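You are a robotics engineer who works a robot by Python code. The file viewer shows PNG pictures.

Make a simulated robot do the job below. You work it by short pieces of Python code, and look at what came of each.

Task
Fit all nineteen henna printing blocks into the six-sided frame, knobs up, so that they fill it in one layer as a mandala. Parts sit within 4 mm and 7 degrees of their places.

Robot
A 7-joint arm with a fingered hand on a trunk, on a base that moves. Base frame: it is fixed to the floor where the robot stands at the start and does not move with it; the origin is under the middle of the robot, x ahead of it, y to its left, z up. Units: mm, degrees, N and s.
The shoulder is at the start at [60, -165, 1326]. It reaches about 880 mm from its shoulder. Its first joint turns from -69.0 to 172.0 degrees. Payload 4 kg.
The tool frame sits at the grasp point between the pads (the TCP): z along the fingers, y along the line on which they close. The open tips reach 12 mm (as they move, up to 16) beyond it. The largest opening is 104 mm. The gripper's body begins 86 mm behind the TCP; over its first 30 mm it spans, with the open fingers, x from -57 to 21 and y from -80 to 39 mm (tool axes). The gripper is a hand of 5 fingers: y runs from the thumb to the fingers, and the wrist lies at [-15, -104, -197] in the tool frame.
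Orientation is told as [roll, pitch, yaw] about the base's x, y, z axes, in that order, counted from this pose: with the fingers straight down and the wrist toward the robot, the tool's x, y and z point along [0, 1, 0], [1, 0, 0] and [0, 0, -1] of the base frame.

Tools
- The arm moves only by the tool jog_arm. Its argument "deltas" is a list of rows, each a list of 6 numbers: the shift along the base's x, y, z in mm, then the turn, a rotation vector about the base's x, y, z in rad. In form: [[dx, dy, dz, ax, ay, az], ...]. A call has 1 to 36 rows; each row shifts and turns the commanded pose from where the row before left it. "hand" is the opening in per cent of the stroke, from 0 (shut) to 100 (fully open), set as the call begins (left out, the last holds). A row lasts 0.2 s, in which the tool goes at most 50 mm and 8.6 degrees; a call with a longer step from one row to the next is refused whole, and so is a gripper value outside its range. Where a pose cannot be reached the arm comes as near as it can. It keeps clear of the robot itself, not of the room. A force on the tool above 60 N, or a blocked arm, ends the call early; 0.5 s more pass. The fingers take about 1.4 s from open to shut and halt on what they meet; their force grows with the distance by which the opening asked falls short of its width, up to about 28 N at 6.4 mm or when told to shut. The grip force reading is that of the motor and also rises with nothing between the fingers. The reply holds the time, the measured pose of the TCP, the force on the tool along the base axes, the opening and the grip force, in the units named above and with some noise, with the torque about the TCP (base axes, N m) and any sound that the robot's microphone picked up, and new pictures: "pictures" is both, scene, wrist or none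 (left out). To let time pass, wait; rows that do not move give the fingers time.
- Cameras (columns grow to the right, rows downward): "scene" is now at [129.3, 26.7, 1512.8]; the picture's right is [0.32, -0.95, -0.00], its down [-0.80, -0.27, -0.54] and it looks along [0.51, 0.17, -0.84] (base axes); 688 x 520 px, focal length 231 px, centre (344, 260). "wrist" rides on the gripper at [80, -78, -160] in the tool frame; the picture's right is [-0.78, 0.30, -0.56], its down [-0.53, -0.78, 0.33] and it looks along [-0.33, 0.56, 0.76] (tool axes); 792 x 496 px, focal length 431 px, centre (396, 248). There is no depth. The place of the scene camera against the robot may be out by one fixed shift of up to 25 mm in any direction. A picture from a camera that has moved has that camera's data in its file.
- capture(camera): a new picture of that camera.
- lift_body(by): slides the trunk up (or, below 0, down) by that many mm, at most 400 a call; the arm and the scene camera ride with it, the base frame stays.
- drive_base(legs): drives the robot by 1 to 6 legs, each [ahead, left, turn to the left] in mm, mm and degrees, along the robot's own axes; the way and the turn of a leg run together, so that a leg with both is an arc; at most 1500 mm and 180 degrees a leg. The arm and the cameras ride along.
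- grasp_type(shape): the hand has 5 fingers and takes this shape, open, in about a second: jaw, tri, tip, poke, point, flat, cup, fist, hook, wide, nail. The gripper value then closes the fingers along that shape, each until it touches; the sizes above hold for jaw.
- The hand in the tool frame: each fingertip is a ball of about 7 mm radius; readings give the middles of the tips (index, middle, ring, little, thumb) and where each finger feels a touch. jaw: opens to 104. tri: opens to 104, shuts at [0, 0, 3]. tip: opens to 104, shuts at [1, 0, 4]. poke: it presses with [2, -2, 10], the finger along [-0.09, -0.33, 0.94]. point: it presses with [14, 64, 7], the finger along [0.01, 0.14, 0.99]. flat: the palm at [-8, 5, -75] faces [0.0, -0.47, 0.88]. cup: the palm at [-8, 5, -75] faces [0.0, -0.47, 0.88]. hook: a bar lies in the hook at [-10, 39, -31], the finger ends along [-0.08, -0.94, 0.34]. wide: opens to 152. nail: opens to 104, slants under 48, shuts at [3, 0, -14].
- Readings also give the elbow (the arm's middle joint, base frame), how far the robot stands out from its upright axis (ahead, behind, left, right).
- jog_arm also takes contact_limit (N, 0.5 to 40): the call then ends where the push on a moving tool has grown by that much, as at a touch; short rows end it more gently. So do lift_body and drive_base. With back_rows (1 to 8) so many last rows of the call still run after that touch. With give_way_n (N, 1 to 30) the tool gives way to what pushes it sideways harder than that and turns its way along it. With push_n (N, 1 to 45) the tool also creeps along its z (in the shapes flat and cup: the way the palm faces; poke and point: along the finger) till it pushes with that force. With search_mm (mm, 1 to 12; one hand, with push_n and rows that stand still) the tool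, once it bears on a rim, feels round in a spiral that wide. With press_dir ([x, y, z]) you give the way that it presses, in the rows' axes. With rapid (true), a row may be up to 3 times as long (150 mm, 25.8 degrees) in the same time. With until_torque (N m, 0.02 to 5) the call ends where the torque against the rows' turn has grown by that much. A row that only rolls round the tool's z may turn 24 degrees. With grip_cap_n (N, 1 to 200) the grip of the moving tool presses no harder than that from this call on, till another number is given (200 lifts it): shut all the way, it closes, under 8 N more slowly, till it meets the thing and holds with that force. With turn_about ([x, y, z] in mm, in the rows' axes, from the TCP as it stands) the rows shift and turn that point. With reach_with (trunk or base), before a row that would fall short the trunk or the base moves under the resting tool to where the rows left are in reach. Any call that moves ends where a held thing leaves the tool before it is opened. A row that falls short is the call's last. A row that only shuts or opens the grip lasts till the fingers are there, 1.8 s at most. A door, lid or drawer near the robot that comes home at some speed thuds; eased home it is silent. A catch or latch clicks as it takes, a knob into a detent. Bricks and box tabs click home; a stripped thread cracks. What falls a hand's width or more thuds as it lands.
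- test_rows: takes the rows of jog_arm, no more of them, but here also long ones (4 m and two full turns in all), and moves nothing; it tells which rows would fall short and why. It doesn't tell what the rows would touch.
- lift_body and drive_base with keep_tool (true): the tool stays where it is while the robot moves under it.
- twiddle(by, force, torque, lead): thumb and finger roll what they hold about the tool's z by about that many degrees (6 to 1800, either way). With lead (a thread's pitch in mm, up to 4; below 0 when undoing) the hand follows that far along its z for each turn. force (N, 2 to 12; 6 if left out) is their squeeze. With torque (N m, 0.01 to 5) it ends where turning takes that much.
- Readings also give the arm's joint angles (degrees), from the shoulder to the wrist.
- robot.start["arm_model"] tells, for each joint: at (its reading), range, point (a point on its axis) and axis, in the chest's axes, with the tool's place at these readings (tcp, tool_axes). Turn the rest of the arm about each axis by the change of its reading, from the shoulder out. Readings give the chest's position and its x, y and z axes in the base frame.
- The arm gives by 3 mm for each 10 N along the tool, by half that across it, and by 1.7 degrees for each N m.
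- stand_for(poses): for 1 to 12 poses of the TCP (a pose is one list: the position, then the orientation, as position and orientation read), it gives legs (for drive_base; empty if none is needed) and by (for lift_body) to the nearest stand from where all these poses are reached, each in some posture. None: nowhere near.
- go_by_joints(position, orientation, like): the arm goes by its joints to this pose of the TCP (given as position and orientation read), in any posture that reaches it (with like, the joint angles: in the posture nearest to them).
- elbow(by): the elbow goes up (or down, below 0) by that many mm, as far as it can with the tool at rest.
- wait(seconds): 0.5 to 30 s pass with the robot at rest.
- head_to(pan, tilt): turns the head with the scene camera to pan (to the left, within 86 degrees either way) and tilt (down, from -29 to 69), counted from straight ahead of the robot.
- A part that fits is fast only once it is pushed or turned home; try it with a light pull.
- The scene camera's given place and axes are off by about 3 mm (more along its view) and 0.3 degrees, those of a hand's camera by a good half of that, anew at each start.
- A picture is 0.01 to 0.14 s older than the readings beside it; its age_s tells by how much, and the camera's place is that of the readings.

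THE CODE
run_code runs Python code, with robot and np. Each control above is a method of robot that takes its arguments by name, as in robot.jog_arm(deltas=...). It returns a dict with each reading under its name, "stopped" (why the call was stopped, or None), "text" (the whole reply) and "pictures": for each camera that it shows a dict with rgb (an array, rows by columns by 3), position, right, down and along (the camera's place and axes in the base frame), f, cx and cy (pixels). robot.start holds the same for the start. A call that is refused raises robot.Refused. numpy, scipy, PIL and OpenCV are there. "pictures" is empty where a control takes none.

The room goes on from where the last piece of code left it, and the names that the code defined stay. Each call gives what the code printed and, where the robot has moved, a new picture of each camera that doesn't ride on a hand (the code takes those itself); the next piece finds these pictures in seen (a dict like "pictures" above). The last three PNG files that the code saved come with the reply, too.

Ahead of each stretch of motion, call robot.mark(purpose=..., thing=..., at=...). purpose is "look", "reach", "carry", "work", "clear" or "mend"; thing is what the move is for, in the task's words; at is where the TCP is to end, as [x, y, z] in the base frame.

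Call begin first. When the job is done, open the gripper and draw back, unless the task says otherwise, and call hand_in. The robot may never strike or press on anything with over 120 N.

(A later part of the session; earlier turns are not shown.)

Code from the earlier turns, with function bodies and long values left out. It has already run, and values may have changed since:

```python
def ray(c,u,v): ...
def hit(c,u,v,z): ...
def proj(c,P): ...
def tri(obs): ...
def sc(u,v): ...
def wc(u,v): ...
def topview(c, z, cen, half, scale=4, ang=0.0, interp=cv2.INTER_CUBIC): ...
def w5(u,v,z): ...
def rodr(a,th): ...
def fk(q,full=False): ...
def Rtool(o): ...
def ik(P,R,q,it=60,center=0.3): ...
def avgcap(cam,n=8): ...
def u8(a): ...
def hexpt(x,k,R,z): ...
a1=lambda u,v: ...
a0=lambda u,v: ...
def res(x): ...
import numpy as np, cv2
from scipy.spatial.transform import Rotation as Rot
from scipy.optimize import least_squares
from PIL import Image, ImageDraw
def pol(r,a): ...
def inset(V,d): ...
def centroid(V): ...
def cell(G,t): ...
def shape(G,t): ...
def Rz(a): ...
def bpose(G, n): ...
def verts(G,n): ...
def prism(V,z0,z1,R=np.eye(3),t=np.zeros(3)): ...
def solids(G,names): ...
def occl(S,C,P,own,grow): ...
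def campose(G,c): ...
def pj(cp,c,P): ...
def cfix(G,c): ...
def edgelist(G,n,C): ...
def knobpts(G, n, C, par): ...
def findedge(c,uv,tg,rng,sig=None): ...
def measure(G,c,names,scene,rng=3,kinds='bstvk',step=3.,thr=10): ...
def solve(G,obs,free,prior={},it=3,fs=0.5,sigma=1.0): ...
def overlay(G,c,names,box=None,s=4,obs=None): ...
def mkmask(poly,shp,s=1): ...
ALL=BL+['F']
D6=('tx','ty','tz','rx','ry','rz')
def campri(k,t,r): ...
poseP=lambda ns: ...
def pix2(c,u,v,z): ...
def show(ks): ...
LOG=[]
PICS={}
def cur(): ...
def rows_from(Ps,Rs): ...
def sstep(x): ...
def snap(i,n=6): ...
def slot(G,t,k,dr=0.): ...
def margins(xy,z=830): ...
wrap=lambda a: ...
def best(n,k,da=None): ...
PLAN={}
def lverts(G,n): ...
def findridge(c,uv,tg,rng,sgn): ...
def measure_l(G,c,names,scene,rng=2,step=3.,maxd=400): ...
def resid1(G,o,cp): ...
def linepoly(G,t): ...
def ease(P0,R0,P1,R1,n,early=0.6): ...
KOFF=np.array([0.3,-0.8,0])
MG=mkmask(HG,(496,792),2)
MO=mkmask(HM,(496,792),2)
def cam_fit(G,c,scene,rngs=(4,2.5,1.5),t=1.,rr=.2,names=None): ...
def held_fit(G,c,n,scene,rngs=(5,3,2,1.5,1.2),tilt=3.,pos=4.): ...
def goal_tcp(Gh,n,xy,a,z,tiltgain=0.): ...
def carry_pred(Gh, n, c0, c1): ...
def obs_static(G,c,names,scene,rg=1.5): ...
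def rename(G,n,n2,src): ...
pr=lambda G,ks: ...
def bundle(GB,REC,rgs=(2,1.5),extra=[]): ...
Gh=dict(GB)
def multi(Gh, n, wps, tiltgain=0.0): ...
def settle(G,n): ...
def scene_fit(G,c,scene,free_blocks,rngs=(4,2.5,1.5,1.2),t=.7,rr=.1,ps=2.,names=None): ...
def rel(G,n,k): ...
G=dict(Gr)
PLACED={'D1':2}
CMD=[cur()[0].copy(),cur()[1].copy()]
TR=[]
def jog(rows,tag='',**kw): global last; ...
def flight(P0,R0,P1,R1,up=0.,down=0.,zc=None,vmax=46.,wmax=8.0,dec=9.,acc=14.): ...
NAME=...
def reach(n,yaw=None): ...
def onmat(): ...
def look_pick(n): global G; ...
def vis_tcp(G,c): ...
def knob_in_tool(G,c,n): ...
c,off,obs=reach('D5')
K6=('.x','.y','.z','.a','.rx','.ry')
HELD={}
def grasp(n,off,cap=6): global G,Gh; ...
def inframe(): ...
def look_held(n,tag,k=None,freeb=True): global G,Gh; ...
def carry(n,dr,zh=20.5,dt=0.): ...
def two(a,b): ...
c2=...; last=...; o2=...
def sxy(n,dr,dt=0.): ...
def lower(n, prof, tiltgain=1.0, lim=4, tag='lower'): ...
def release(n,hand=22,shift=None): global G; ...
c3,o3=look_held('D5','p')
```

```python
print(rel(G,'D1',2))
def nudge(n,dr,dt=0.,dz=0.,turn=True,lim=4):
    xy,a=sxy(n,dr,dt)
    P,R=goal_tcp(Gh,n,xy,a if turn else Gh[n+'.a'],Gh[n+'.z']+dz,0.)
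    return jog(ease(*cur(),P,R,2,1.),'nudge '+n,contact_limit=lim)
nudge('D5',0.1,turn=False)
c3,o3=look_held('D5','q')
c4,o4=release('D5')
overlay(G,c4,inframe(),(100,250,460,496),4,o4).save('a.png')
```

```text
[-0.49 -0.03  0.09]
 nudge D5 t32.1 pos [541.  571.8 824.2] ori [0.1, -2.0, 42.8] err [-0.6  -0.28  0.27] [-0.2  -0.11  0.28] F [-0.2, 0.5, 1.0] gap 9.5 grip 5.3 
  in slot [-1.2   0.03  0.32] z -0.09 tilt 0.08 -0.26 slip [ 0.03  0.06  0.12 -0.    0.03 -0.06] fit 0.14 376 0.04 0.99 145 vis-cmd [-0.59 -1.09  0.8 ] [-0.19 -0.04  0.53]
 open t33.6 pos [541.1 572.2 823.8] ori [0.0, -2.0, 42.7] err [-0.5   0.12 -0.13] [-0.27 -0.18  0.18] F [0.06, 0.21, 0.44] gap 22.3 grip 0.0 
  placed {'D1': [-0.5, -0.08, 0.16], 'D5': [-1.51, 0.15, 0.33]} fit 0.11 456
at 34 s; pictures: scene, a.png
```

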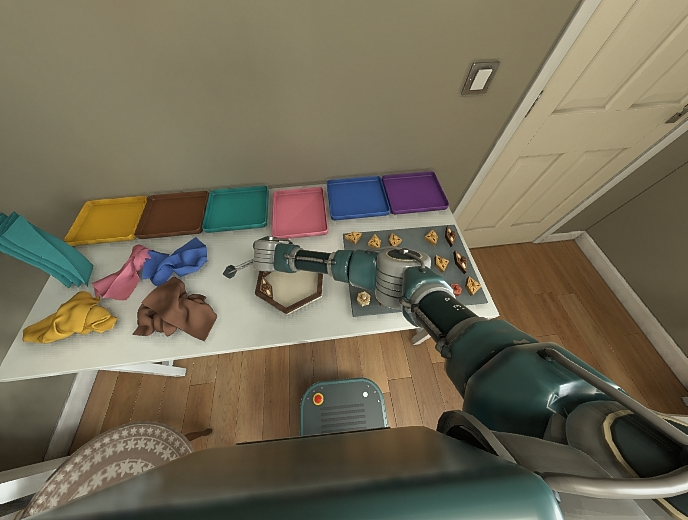

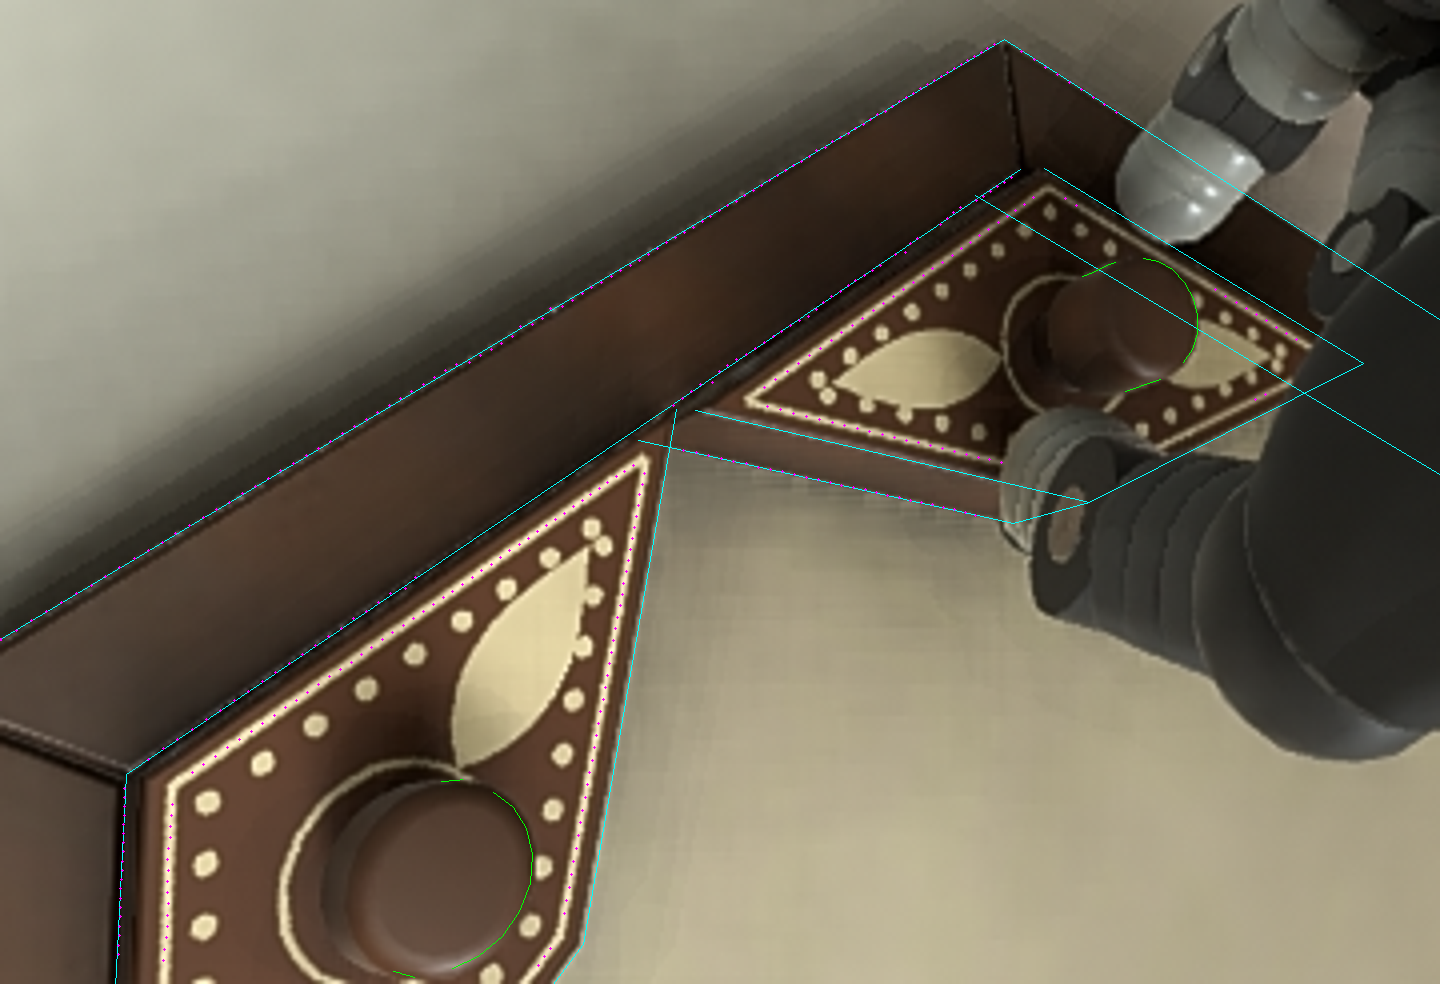

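```python
c,off,obs=reach('D3')
c1,o1=grasp('D3',off,7)
c2,o2=carry('D3',-2.5)
overlay(Gh,c2,inframe()+['D3'],None,2,o2).save('a.png')
```

```text
reach D3 t38.3 pos [666.8  71.5 822.3] ori [0.1, -0.2, 4.8] err [-0.4   1.43  0.17] [-0.2  -0.17 -0.01] F [1.1, -0.1, 1.0] gap 22.3 grip 0.1 
 knob in tool [-1.58 -0.05  3.97] fit 0.08 505 cam [-0.55  0.27 -1.27 -0.   -0.03  0.  ]
 close t39.0 pos [667.3  69.8 821.7] ori [0.2, -0.2, 4.8] err [-0.81  1.55 -0.43] [-0.1  -0.16 -0.01] F [0.4, 0.9, 0.8] gap 6.7 grip 3.0 
  tips [1.4, 10.9, 5.1] [0.1, -15.1, 2.9] [[1.0, 6.3, 4.8], None, None, None, [0.2, -7.9, 3.2]]
  shift in tool [-0.22 -0.29  0.23] turn 0.27 tilt 0.01 -0.26 fit 0.066 0.98 201
 carry D3 t42.8 pos [598.  509.1 847.5] ori [0.5, -0.3, 79.1] err [ 0.58 -0.93  1.52] [ 0.28  0.14 -0.13] F [0.2, 0.2, -0.1] gap 8.0 grip 7.0 
  in slot [-2.25 -2.44  3.06] z 21.6 tilt -0.47 0.56 slip [-0.19 -1.23  0.48  3.25 -0.93  0.43] fit 0.07 528 0.07 1.0 218 vis-cmd [-0.2  -0.24  0.5 ] [ 0.28  0.04 -0.11]
at 43 s; pictures: scene, a.png
```

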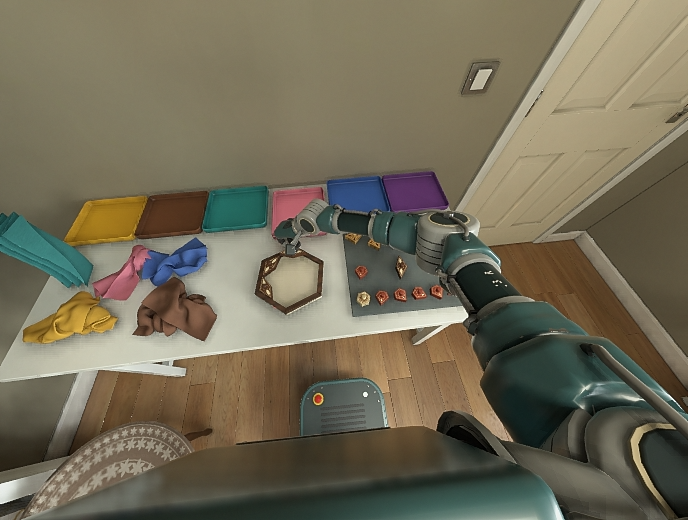

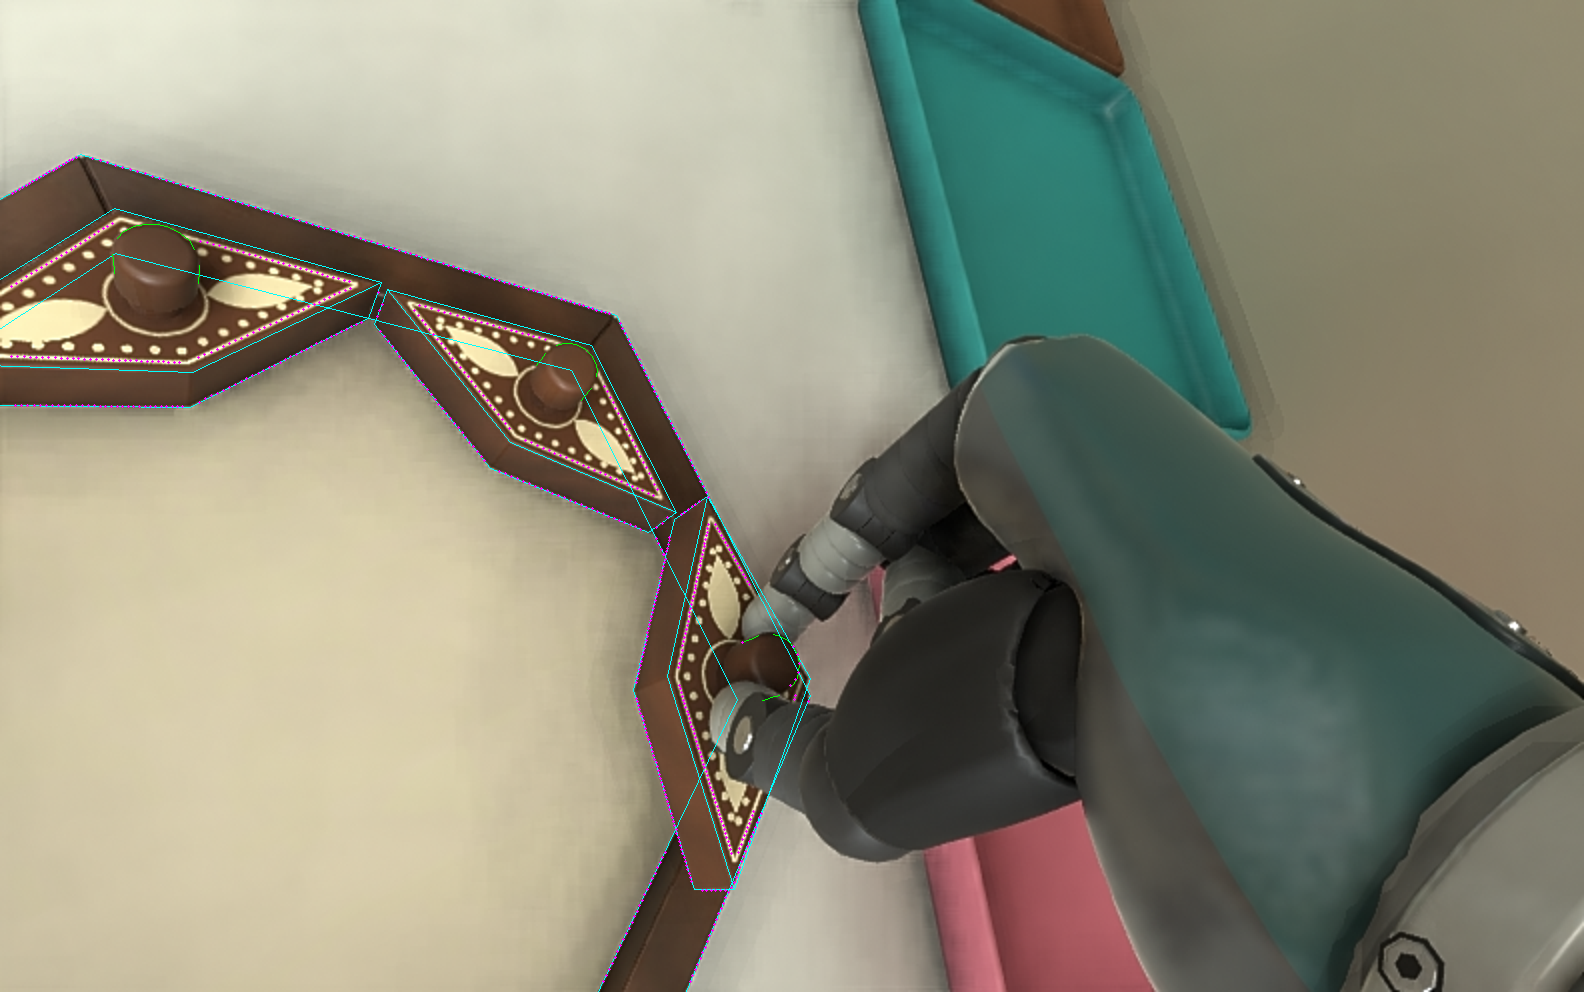

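```python
def poly(G,n,xy=None,a=None):
    V,_=shape(G,n[0]);xy=np.array([G[n+'.x'],G[n+'.y']]) if xy is None else xy;a=G[n+'.a'] if a is None else a
    return V@Rz(a)[:2,:2].T+xy
def pgap(A,B):
    def sep(A,B):
        E=np.roll(A,-1,0)-A;N=np.c_[E[:,1],-E[:,0]];N/=np.linalg.norm(N,axis=1)[:,None]
        return ((B@N.T)-(N*A).sum(1)).min(0).max()
    s=max(sep(A,B),sep(B,A))
    if s<=0 or s>8: return s
    def d(A,B):
        E=np.roll(A,-1,0)-A;D=B[:,None]-A[None];t=np.clip((D*E).sum(2)/(E*E).sum(1),0,1)
        return np.linalg.norm(D-t[...,None]*E,axis=2).min()
    return min(d(A,B),d(B,A))
def gaps(G,n,xy=None,a=None):
    A=poly(G,n,xy,a);out={}
    N=np.array([pol(1,G['F.a']+30+60*k) for k in range(6)])
    out['F']=G['Ri']*np.cos(np.pi/6)-((A-[G['F.x'],G['F.y']])@N.T).max()
    for m in PLACED:
        if m!=n: out[m]=pgap(A,poly(G,m))
    return {k:round(float(v),2) for k,v in out.items() if v<7}
def entry(n,goal=(0,0),lam=.03,cap=3.):
    def f(x):
        xy,a=sxy(n,x[0],x[1]);g=np.array(list(gaps(G,n,xy,a).values())+[cap])
        return np.log(np.exp(-g*4).sum())/4+lam*((x[0]-goal[0])**2+(x[1]-goal[1])**2)
    grid=[(a,b) for a in np.arange(-5,3,.25) for b in np.arange(-3,3.01,.25)]
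    x=min(grid,key=f);print('  entry',np.array(x),gaps(G,n,*sxy(n,*x)));return x
def grasp(n,off,cap=6):
    global G,Gh
    P,R=cur();d=off-KOFF;d[2]=0
    rows=[list(map(float,R@d))+[0,0,0]]+[[0]*6]*3 if abs(d[0])>1.6 or abs(d[1])>2.2 else [[0]*6]
    jog(rows,'close',hand=0,grip_cap_n=cap)
    print('  tips',last['fingertips'][0],last['fingertips'][4],[t for t in last.get('touch',[]) if t])
    c=snap('g_'+n);c['mask']=MG
    G,inf,_=cam_fit(G,c,ALL,(3,2,1.5),.7,.1,names=[m for m in ALL if m!=n]) if len(onmat())>1 or True else (G,None,None)
    Gh=dict(G);Gh['on_'+n]=None;Gh[n+'.z']=G['zm'];Gh[n+'.rx']=Gh[n+'.ry']=0.
    y=R[:,1];Gh[n+'.x']-=.5*y[0];Gh[n+'.y']-=.5*y[1]
    Gh,inf,obs=held_fit(Gh,c,n,ALL,(5,4,3,2,1.5,1.2),tilt=1.5)
    sh=R.T@np.array([Gh[n+'.x']-G[n+'.x'],Gh[n+'.y']-G[n+'.y'],Gh[n+'.z']-G['zm']])
    print('  shift in tool',sh,'turn',round(Gh[n+'.a']-G[n+'.a'],2),'tilt',round(Gh[n+'.rx'],2),round(Gh[n+'.ry'],2),'fit',round(inf['med'],3),round(inf['inl'],2),inf['n'])
    HELD['c']=c;return c,obs
def seat(n,e,end,dt=0.):
    z0=Gh[n+'.z']-G['zf']
    return lower(n,[(e[0],e[1],max(19.3,z0-2)),(e[0],e[1],16.5),(e[0],e[1],12),(e[0],e[1],7.5),(e[0]*.7+end*.3,e[1]*.7+dt*.3,3.8),(e[0]*.25+end*.75,e[1]*.25+dt*.75,1.5),(end,dt,.5),(end,dt,-.3)])
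e=entry('D3')
seat('D3',e,1.0)
c3,o3=look_held('D3','p');print(gaps(Gh,'D3'))
overlay(Gh,c3,inframe()+['D3'],(160,120,500,496),3.5,o3).save('a.png')
```

```text
entry [-4.5 -1.5] {'F': 3.22, 'D5': 3.11}
 lower D3 t44.6 pos [599.5 512.1 825.7] ori [-0.3, -0.5, 76.3] err [-0.27 -0.71  1.6 ] [-0.15 -0.12  0.13] F [-2.6, -0.7, 2.1] gap 8.3 grip 6.9 
  in slot [-0.38 -0.37  0.02] z 0.22 tilt -0.54 0.83 slip [-1.08 -0.18  0.23 -0.28 -0.14  1.1 ] fit 0.06 539 0.07 0.99 219 vis-cmd [-0.49 -0.47  0.77] [-0.12 -0.25  0.19]
{'F': 0.2, 'D5': 2.47}
at 45 s; pictures: scene, a.png
```

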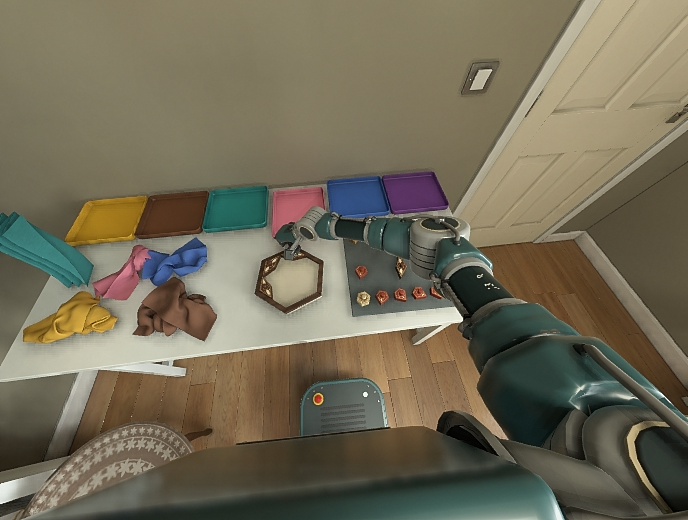

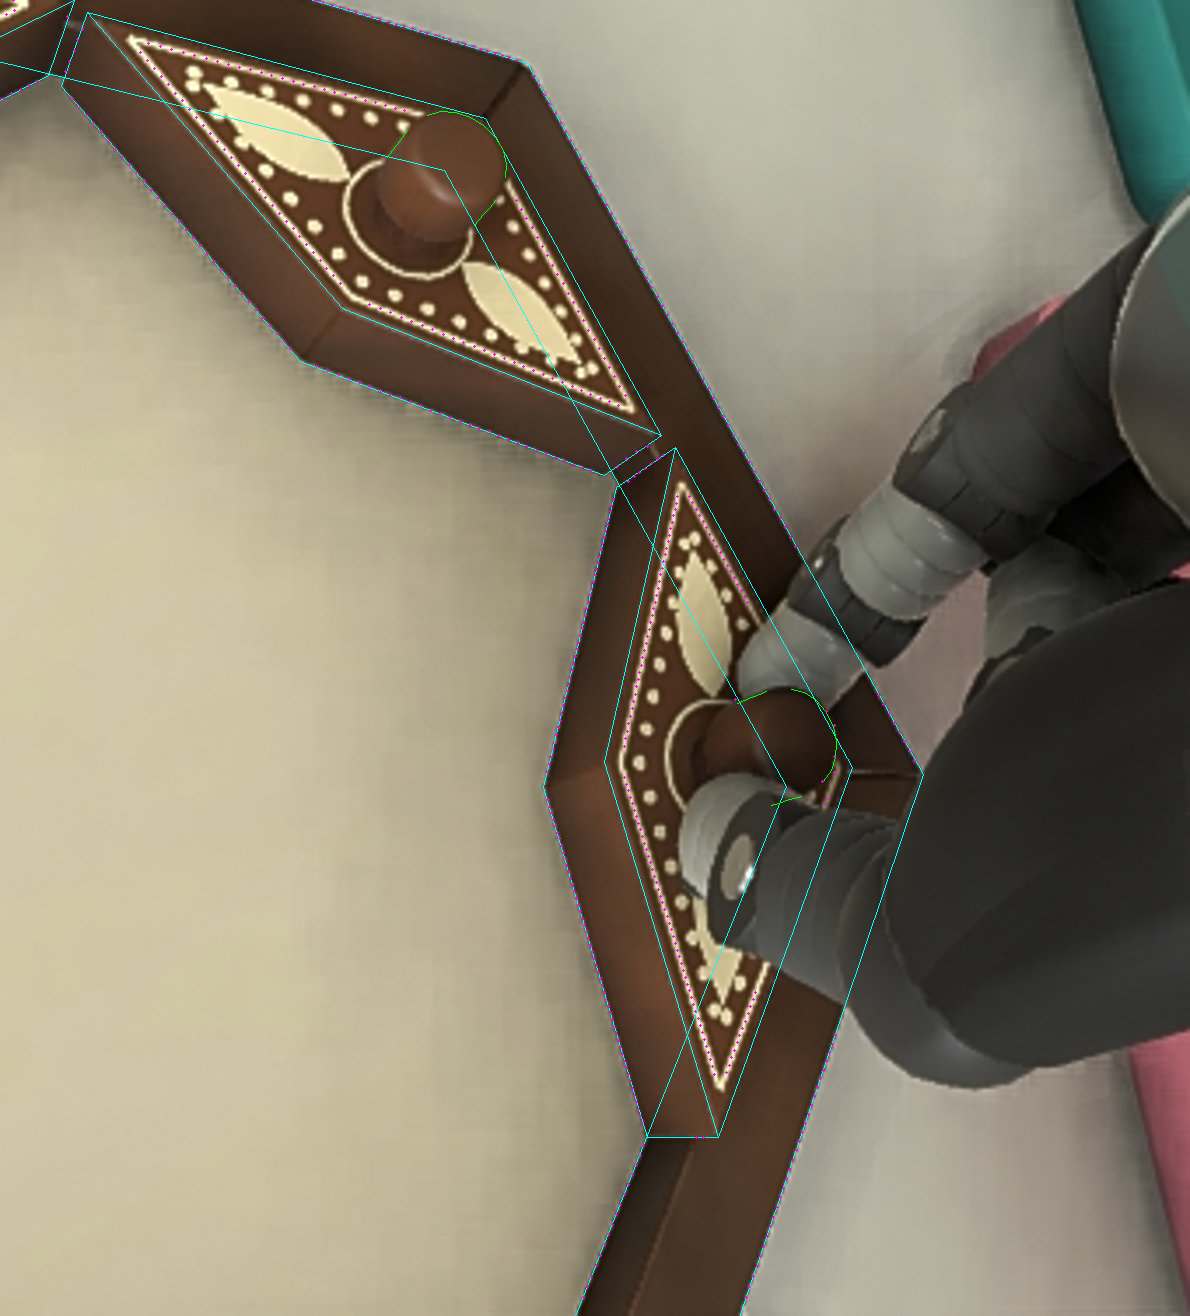

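```python
c4,o4=release('D3')
def fetch(n,cap=7,**kw):
    c,off,obs=reach(n)
    if abs(off[0])>4 or abs(off[1])>4: raise RuntimeError('knob off')
    grasp(n,off,cap)
    if last['finger_gap']<5 or last['gripper_force']<2: raise RuntimeError('grip')
    e=entry(n,**kw)
    c2,o2=carry(n,e[0],dt=e[1])
    print('  gaps',gaps(Gh,n))
    overlay(Gh,c2,inframe()+[n],None,2,o2).save('a.png')
    return e
e=fetch('D4',cap=7,lam=.08)
```

```text
open t46.1 pos [600.5 512.5 823.2] ori [-0.4, -0.6, 76.3] err [ 0.73 -0.31 -0.9 ] [-0.08 -0.24  0.13] F [-0.64, -0.41, 0.77] gap 21.1 grip 0.1 
  placed {'D1': [-0.32, -0.2, -0.08], 'D5': [-1.6, 0.07, 0.08], 'D3': [-0.32, -0.15, 0.02]} fit 0.07 646
 reach D4 t50.9 pos [715.9 -63.  823. ] ori [0.1, -0.2, 29.9] err [ 2.18 -0.75  0.1 ] [-0.04 -0.23  0.03] F [-0.5, 0.7, -0.2] gap 20.7 grip 0.1 
 knob in tool [ 0.59 -0.86  5.62] fit 0.081 486 cam [-1.22  0.6   0.34  0.08 -0.03  0.03]
 close t52.2 pos [715.6 -63.1 822.7] ori [0.1, -0.1, 29.9] err [ 1.88 -0.85 -0.2 ] [-0.09 -0.14  0.03] F [0.11, -0.06, 0.34] gap 9.2 grip 7.1 
  tips [1.5, 10.1, 4.3] [0.1, -12.6, 3.1] [[1.5, 6.0, 3.8], [0.9, -7.7, 2.3]]
  shift in tool [ 0.1   0.23 -0.29] turn -0.05 tilt 0.6 -0.7 fit 0.064 0.98 198
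  entry [-3.25 -0.25] {'F': 2.76, 'D3': 2.77}
 carry D4 t54.0 pos [680.1  54.7 884.9] ori [0.0, -0.2, 34.3] err [ 109.19 -378.41   38.66] [ -0.07  -0.3  -13.86] F [0.4, -0.4, 0.0] gap 0.0 grip 3.5 STOP:stopped in row 7: the held thing left the tool; the commanded pose is now the measured one
Traceback (most recent call last):
  File "code31", line 9, in fetch
    c2,o2=carry(n,e[0],dt=e[1])
          ~~~~~^^^^^^^^^^^^^^^^
  File "code25", line 41, in carry
    return look_held(n,'h')
  File "code25", line 24, in look_held
    Gp,inf1,obs1=scene_fit(Gp,c,sc_,list(PLACED) if freeb else [],(3,2,1.5,1.2),ps=.3,names=inframe())
                 ~~~~~~~~~^^^^^^^^^^^^^^^^^^^^^^^^^^^^^^^^^^^^^^^^^^^^^^^^^^^^^^^^^^^^^^^^^^^^^^^^^^^^
  File "code23", line 12, in scene_fit
    G,inf=solve(G,obs,list(pri),pri,it=2,fs=max(.35,rg/3),sigma=.5)
          ~~~~~^^^^^^^^^^^^^^^^^^^^^^^^^^^^^^^^^^^^^^^^^^^^^^^^^^^^
ValueError: need at least one array to concatenate
at 54 s; pictures: scene
```

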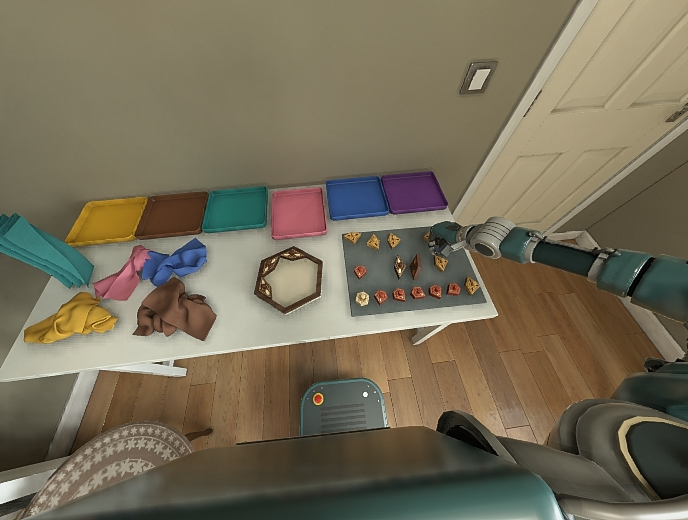

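```python
print(last['text'])
cm=snap('m_1');cm['mask']=MO|MG
s3=avgcap('scene',10);s3['kind']='S';s3['id']='s3'
rest=[n for n in onmat() if n!='D4']
Image.fromarray(u8(cm['rgb'])).resize((1584,992),Image.BICUBIC).save('a.png')
overlay(G,s3,rest,(340,215,495,325),9).save('b.png')
cgx=PICS['g_D4'];cbx=PICS['b_D4']
two(Image.fromarray(u8(cbx['rgb'])).crop((290,250,470,430)).resize((720,720),Image.BICUBIC),Image.fromarray(u8(cgx['rgb'])).crop((290,250,470,430)).resize((720,720),Image.BICUBIC)).save('c.png')
print(np.array(TR[-1]['rows'])[:8])
```

```text
time: 54.0
position: [680.1, 54.7, 884.9]
orientation: [0.0, -0.2, 34.3]
ft_force: [0.4, -0.4, 0.0]
ft_torque: [0.03, -0.01, 0.03]
finger_gap: 0.0
gripper_force: 3.5
shape: tip
fingertips: [[0.3, 6.3, 3.9], [-8.6, -4.1, -48.1], [-24.8, -6.9, -54.8], [-35.5, -9.1, -62.5], [-0.3, -8.3, 2.9]]
joint angles: [56.1, 71.7, -91.2, 96.5, 52.4, -23.5, 30.8]
elbow: [405.8, -203.9, 1254.0]
joints allow a turn about the tool's z of: [170.0, 0.0]
trunk travel left (down, up): [-822.0, 88.0]
robot x, y, heading: [93.1, 202.4, 18.6]
stands out: [553.0, 240.0, 240.0, 551.0]
chest position: [98.0, 196.4, 1327.4]
chest axes: [[0.9473, 0.3203, -0.0014], [-0.3203, 0.9473, 0.0047], [0.0029, -0.004, 1.0]]
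head pan, tilt: [-4.9, 60.0]
stopped in row 7: the held thing left the tool; the commanded pose is now the measured one
[[  0.     0.    10.39   0.     0.     0.  ]
 [ -0.99   3.42  22.4   -0.     0.     0.  ]
 [ -9.11  31.6   14.73  -0.    -0.     0.02]
 [-12.05  41.78   8.18  -0.    -0.     0.03]
 [-12.21  42.35   4.89  -0.    -0.     0.03]
 [-12.25  42.51   3.14   0.    -0.     0.03]
 [-12.27  42.57   1.95  -0.     0.     0.03]
 [-12.28  42.6    1.03   0.    -0.     0.03]]
at 54 s; pictures: a.png, b.png, c.png
```

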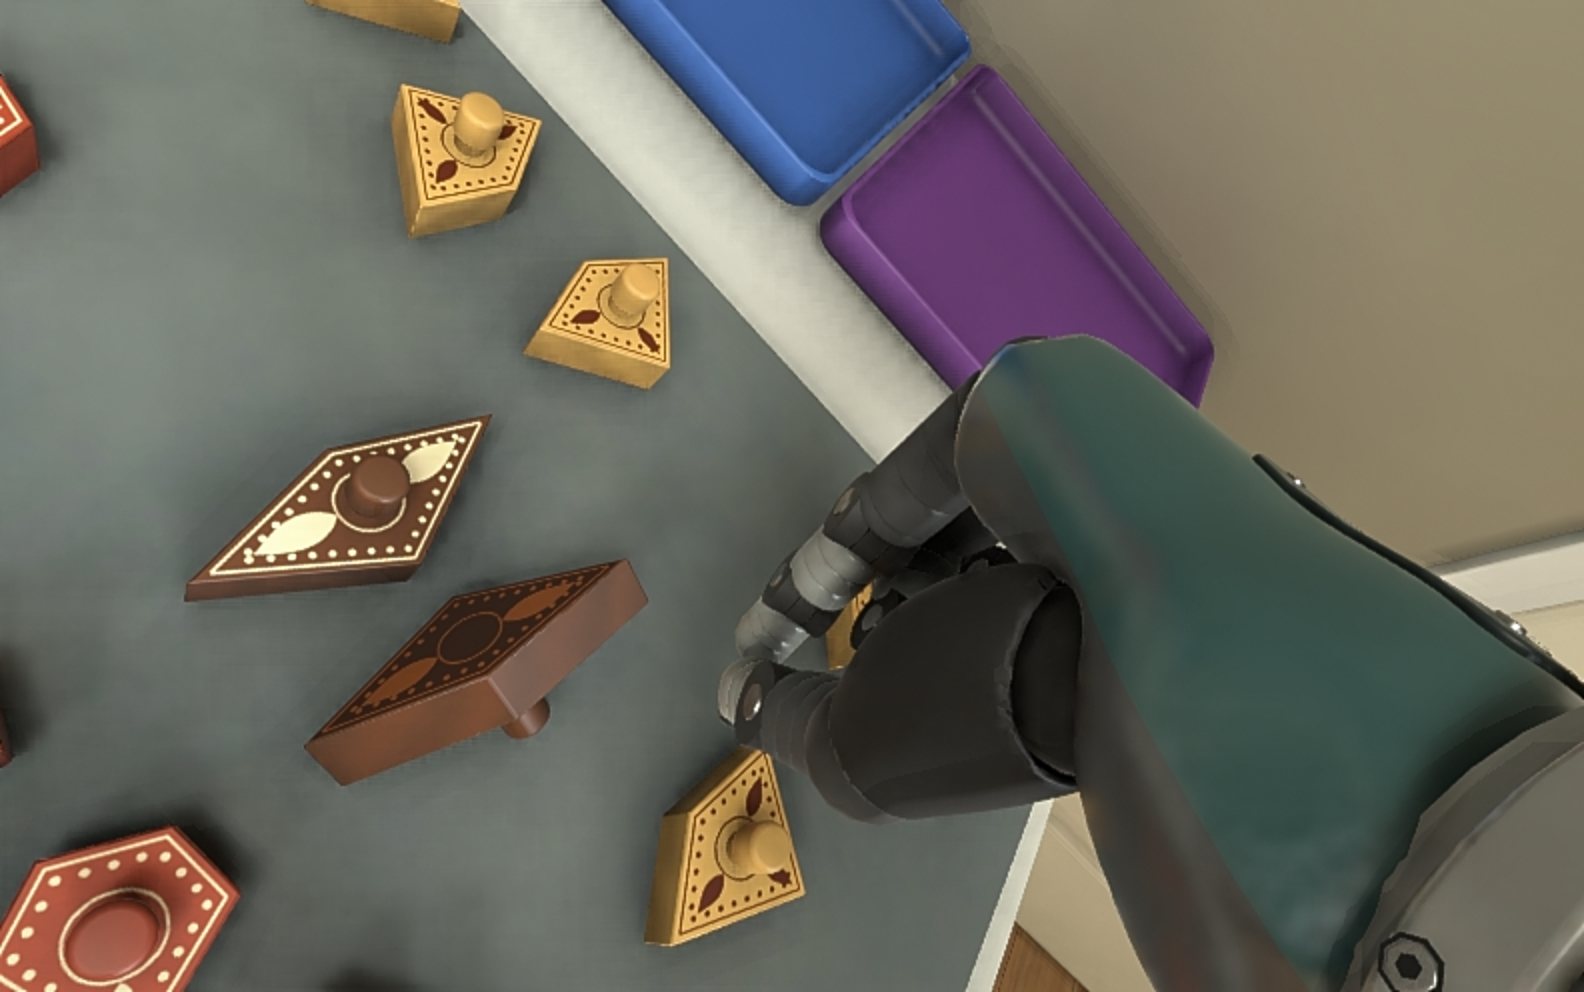

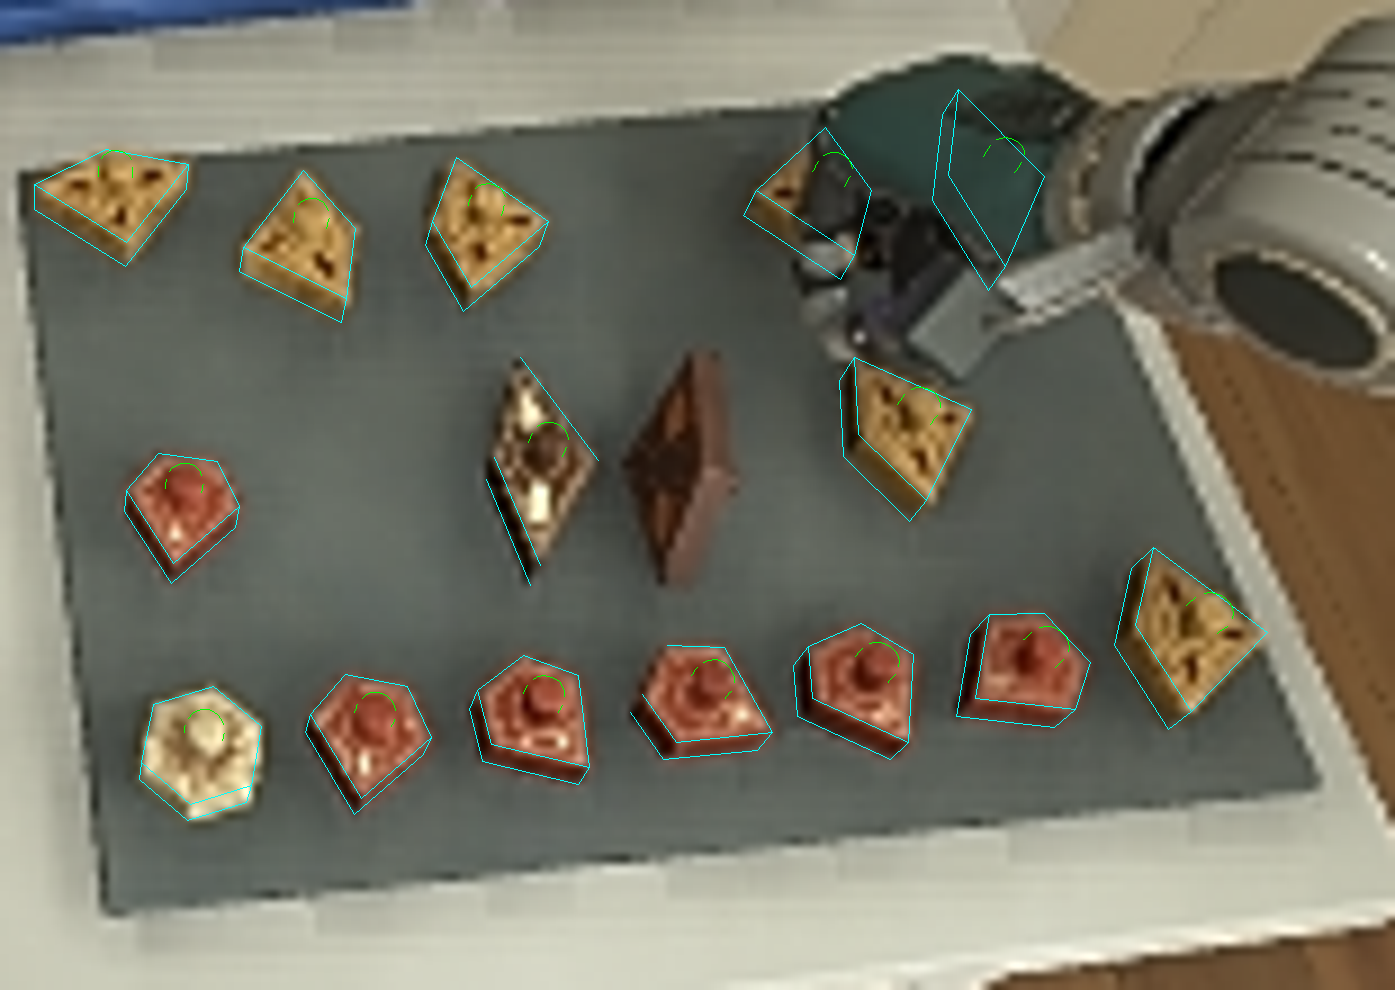

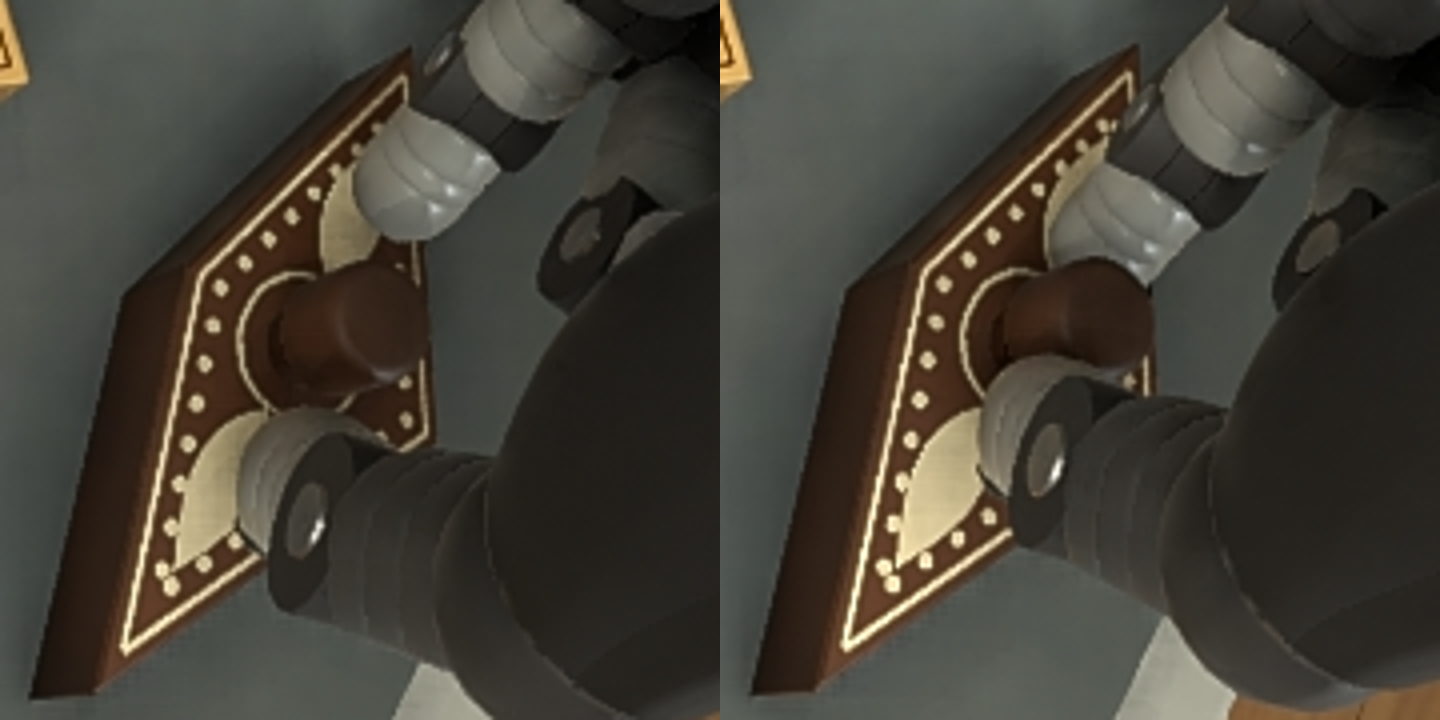

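```python
for k in list(G):
    if k.startswith('h_D4.'): del G[k]
restF=rest
G,inf,obs=cam_fit(G,cm,rest,(3,2,1.5),.7,.1);print(inf['med'],inf['n']);pr(G,['m_1.'+s for s in D6])
G,inf,obs=cam_fit(G,s3,rest,(1.5,),.7,.1) if False else (G,inf,obs)
V,_=shape(G,'D');cpm=campose(G,cm)
pb=np.array([(305,745),(455,597),(627,559),(489,677)])/2;pt={0:(344,785),2:(648,598),3:(510,716)}
sols=[]
for perm in ([1,2,3,0],[3,2,1,0],[1,0,3,2],[3,0,1,2]):
    def res(x):
        R=Rot.from_rotvec(x[3:]).as_matrix()
        B=np.c_[V[perm],np.zeros(4)]@R.T+x[:3];T=np.c_[V[perm],np.full(4,G['h'])]@R.T+x[:3]
        return np.r_[(pj(cpm,cm,B)-pb).ravel(),np.concatenate([pj(cpm,cm,T[i])-np.array(u)/2 for i,u in pt.items()])]
    bs=min((least_squares(res,np.r_[665,70,815,Rot.random(random_state=i).as_rotvec()]) for i in range(12)),key=lambda s:s.cost)
    R=Rot.from_rotvec(bs.x[3:]).as_matrix();t=bs.x[:3];sols.append((bs.cost,R,t))
    print(perm,round(bs.cost,2),t,'knob dir',R[:,2],np.degrees(np.arccos(R[2,2])))
_,Rf,tf=min(sols,key=lambda s:s[0])
print('top verts',np.c_[V,np.full(4,G['h'])]@Rf.T+tf,'\nbottom',np.c_[V,np.zeros(4)]@Rf.T+tf)
kt=tf+Rf[:,2]*(G['h']+G['hk']);print('knob end',kt,'lowest',kt[2]-G['rk']*np.sqrt(1-Rf[2,2]**2),G['zm'])
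for n in rest: print(n,np.array([G[k] for k in poseP([n])]))
```

```text
0.32755721183793096 421
{'m_1.tx': -1.25, 'm_1.ty': -0.87, 'm_1.tz': -0.35, 'm_1.rx': 0.26, 'm_1.ry': -0.14, 'm_1.rz': 0.14}
[1, 2, 3, 0] 139.11 [645.94  91.39 816.07] knob dir [ 0.24 -0.88 -0.42] 114.68027579965197
[3, 2, 1, 0] 103.45 [651.05  91.43 803.31] knob dir [-0.03 -0.9   0.44] 63.97953025072806
[1, 0, 3, 2] 60.54 [650.05  92.7  806.3 ] knob dir [-0.08 -0.85  0.52] 58.637477191586385
[3, 0, 1, 2] 12.03 [647.34  92.7  811.67] knob dir [ 0.31 -0.76 -0.57] 124.74925186126256
top verts [[659.    93.32 786.33]
 [692.13  78.89 823.39]
 [647.6   68.02 814.08]
 [610.84  74.39 785.87]] 
bottom [[653.65 106.69 796.33]
 [686.77  92.27 833.38]
 [642.25  81.39 824.08]
 [605.49  87.76 795.86]]
knob end [657.96  66.17 791.85] lowest 786.2354647257488 789.9903675099465
H0 [499.79 239.65  31.06]
P1 [592.99 266.03 184.82]
P2 [520.04 183.13 182.21]
P3 [ 540.04  126.92 -128.98]
P4 [ 560.     70.22 -108.6 ]
P5 [ 580.28   14.62 -142.97]
P6 [600.46 -42.87 134.94]
Y1 [727.03 322.16 202.72]
Y2 [722.12 241.13 115.35]
Y3 [745.79 174.15 -76.68]
Y4 [793.78  40.87 103.6 ]
Y5 [690.01   3.59 -62.82]
Y6 [627.62 -99.29 -79.5 ]
D2 [642.01 137.38 -78.34]
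D6 [817.54 -26.06 -76.89]
at 54 s; pictures: none, as the robot has not moved
```

```python
cm=snap('m_2');cm['mask']=MO|MG;print(cm['position'],PICS['m_1']['position'],cm['age_s'],PICS['m_1']['age_s'])
G,inf,obs=cam_fit(G,cm,rest,(8,6,4,3,2,1.5),2.,.3);print(inf['med'],inf['n']);pr(G,['m_2.'+s for s in D6])
overlay(G,cm,rest,None,2,obs).save('a.png')
Image.fromarray(u8(cm['rgb']*1.5)).crop((130,250,350,420)).resize((1540,1190),Image.BICUBIC).save('b.png')
```

```text
[ 570.5   75.  1044.2] [ 570.5   75.  1044.2] 0.037 0.037
0.20305292582294834 431
{'m_2.tx': -2.64, 'm_2.ty': -1.86, 'm_2.tz': -3.34, 'm_2.rx': 0.59, 'm_2.ry': -0.64, 'm_2.rz': 0.23}
at 54 s; pictures: a.png, b.png
```

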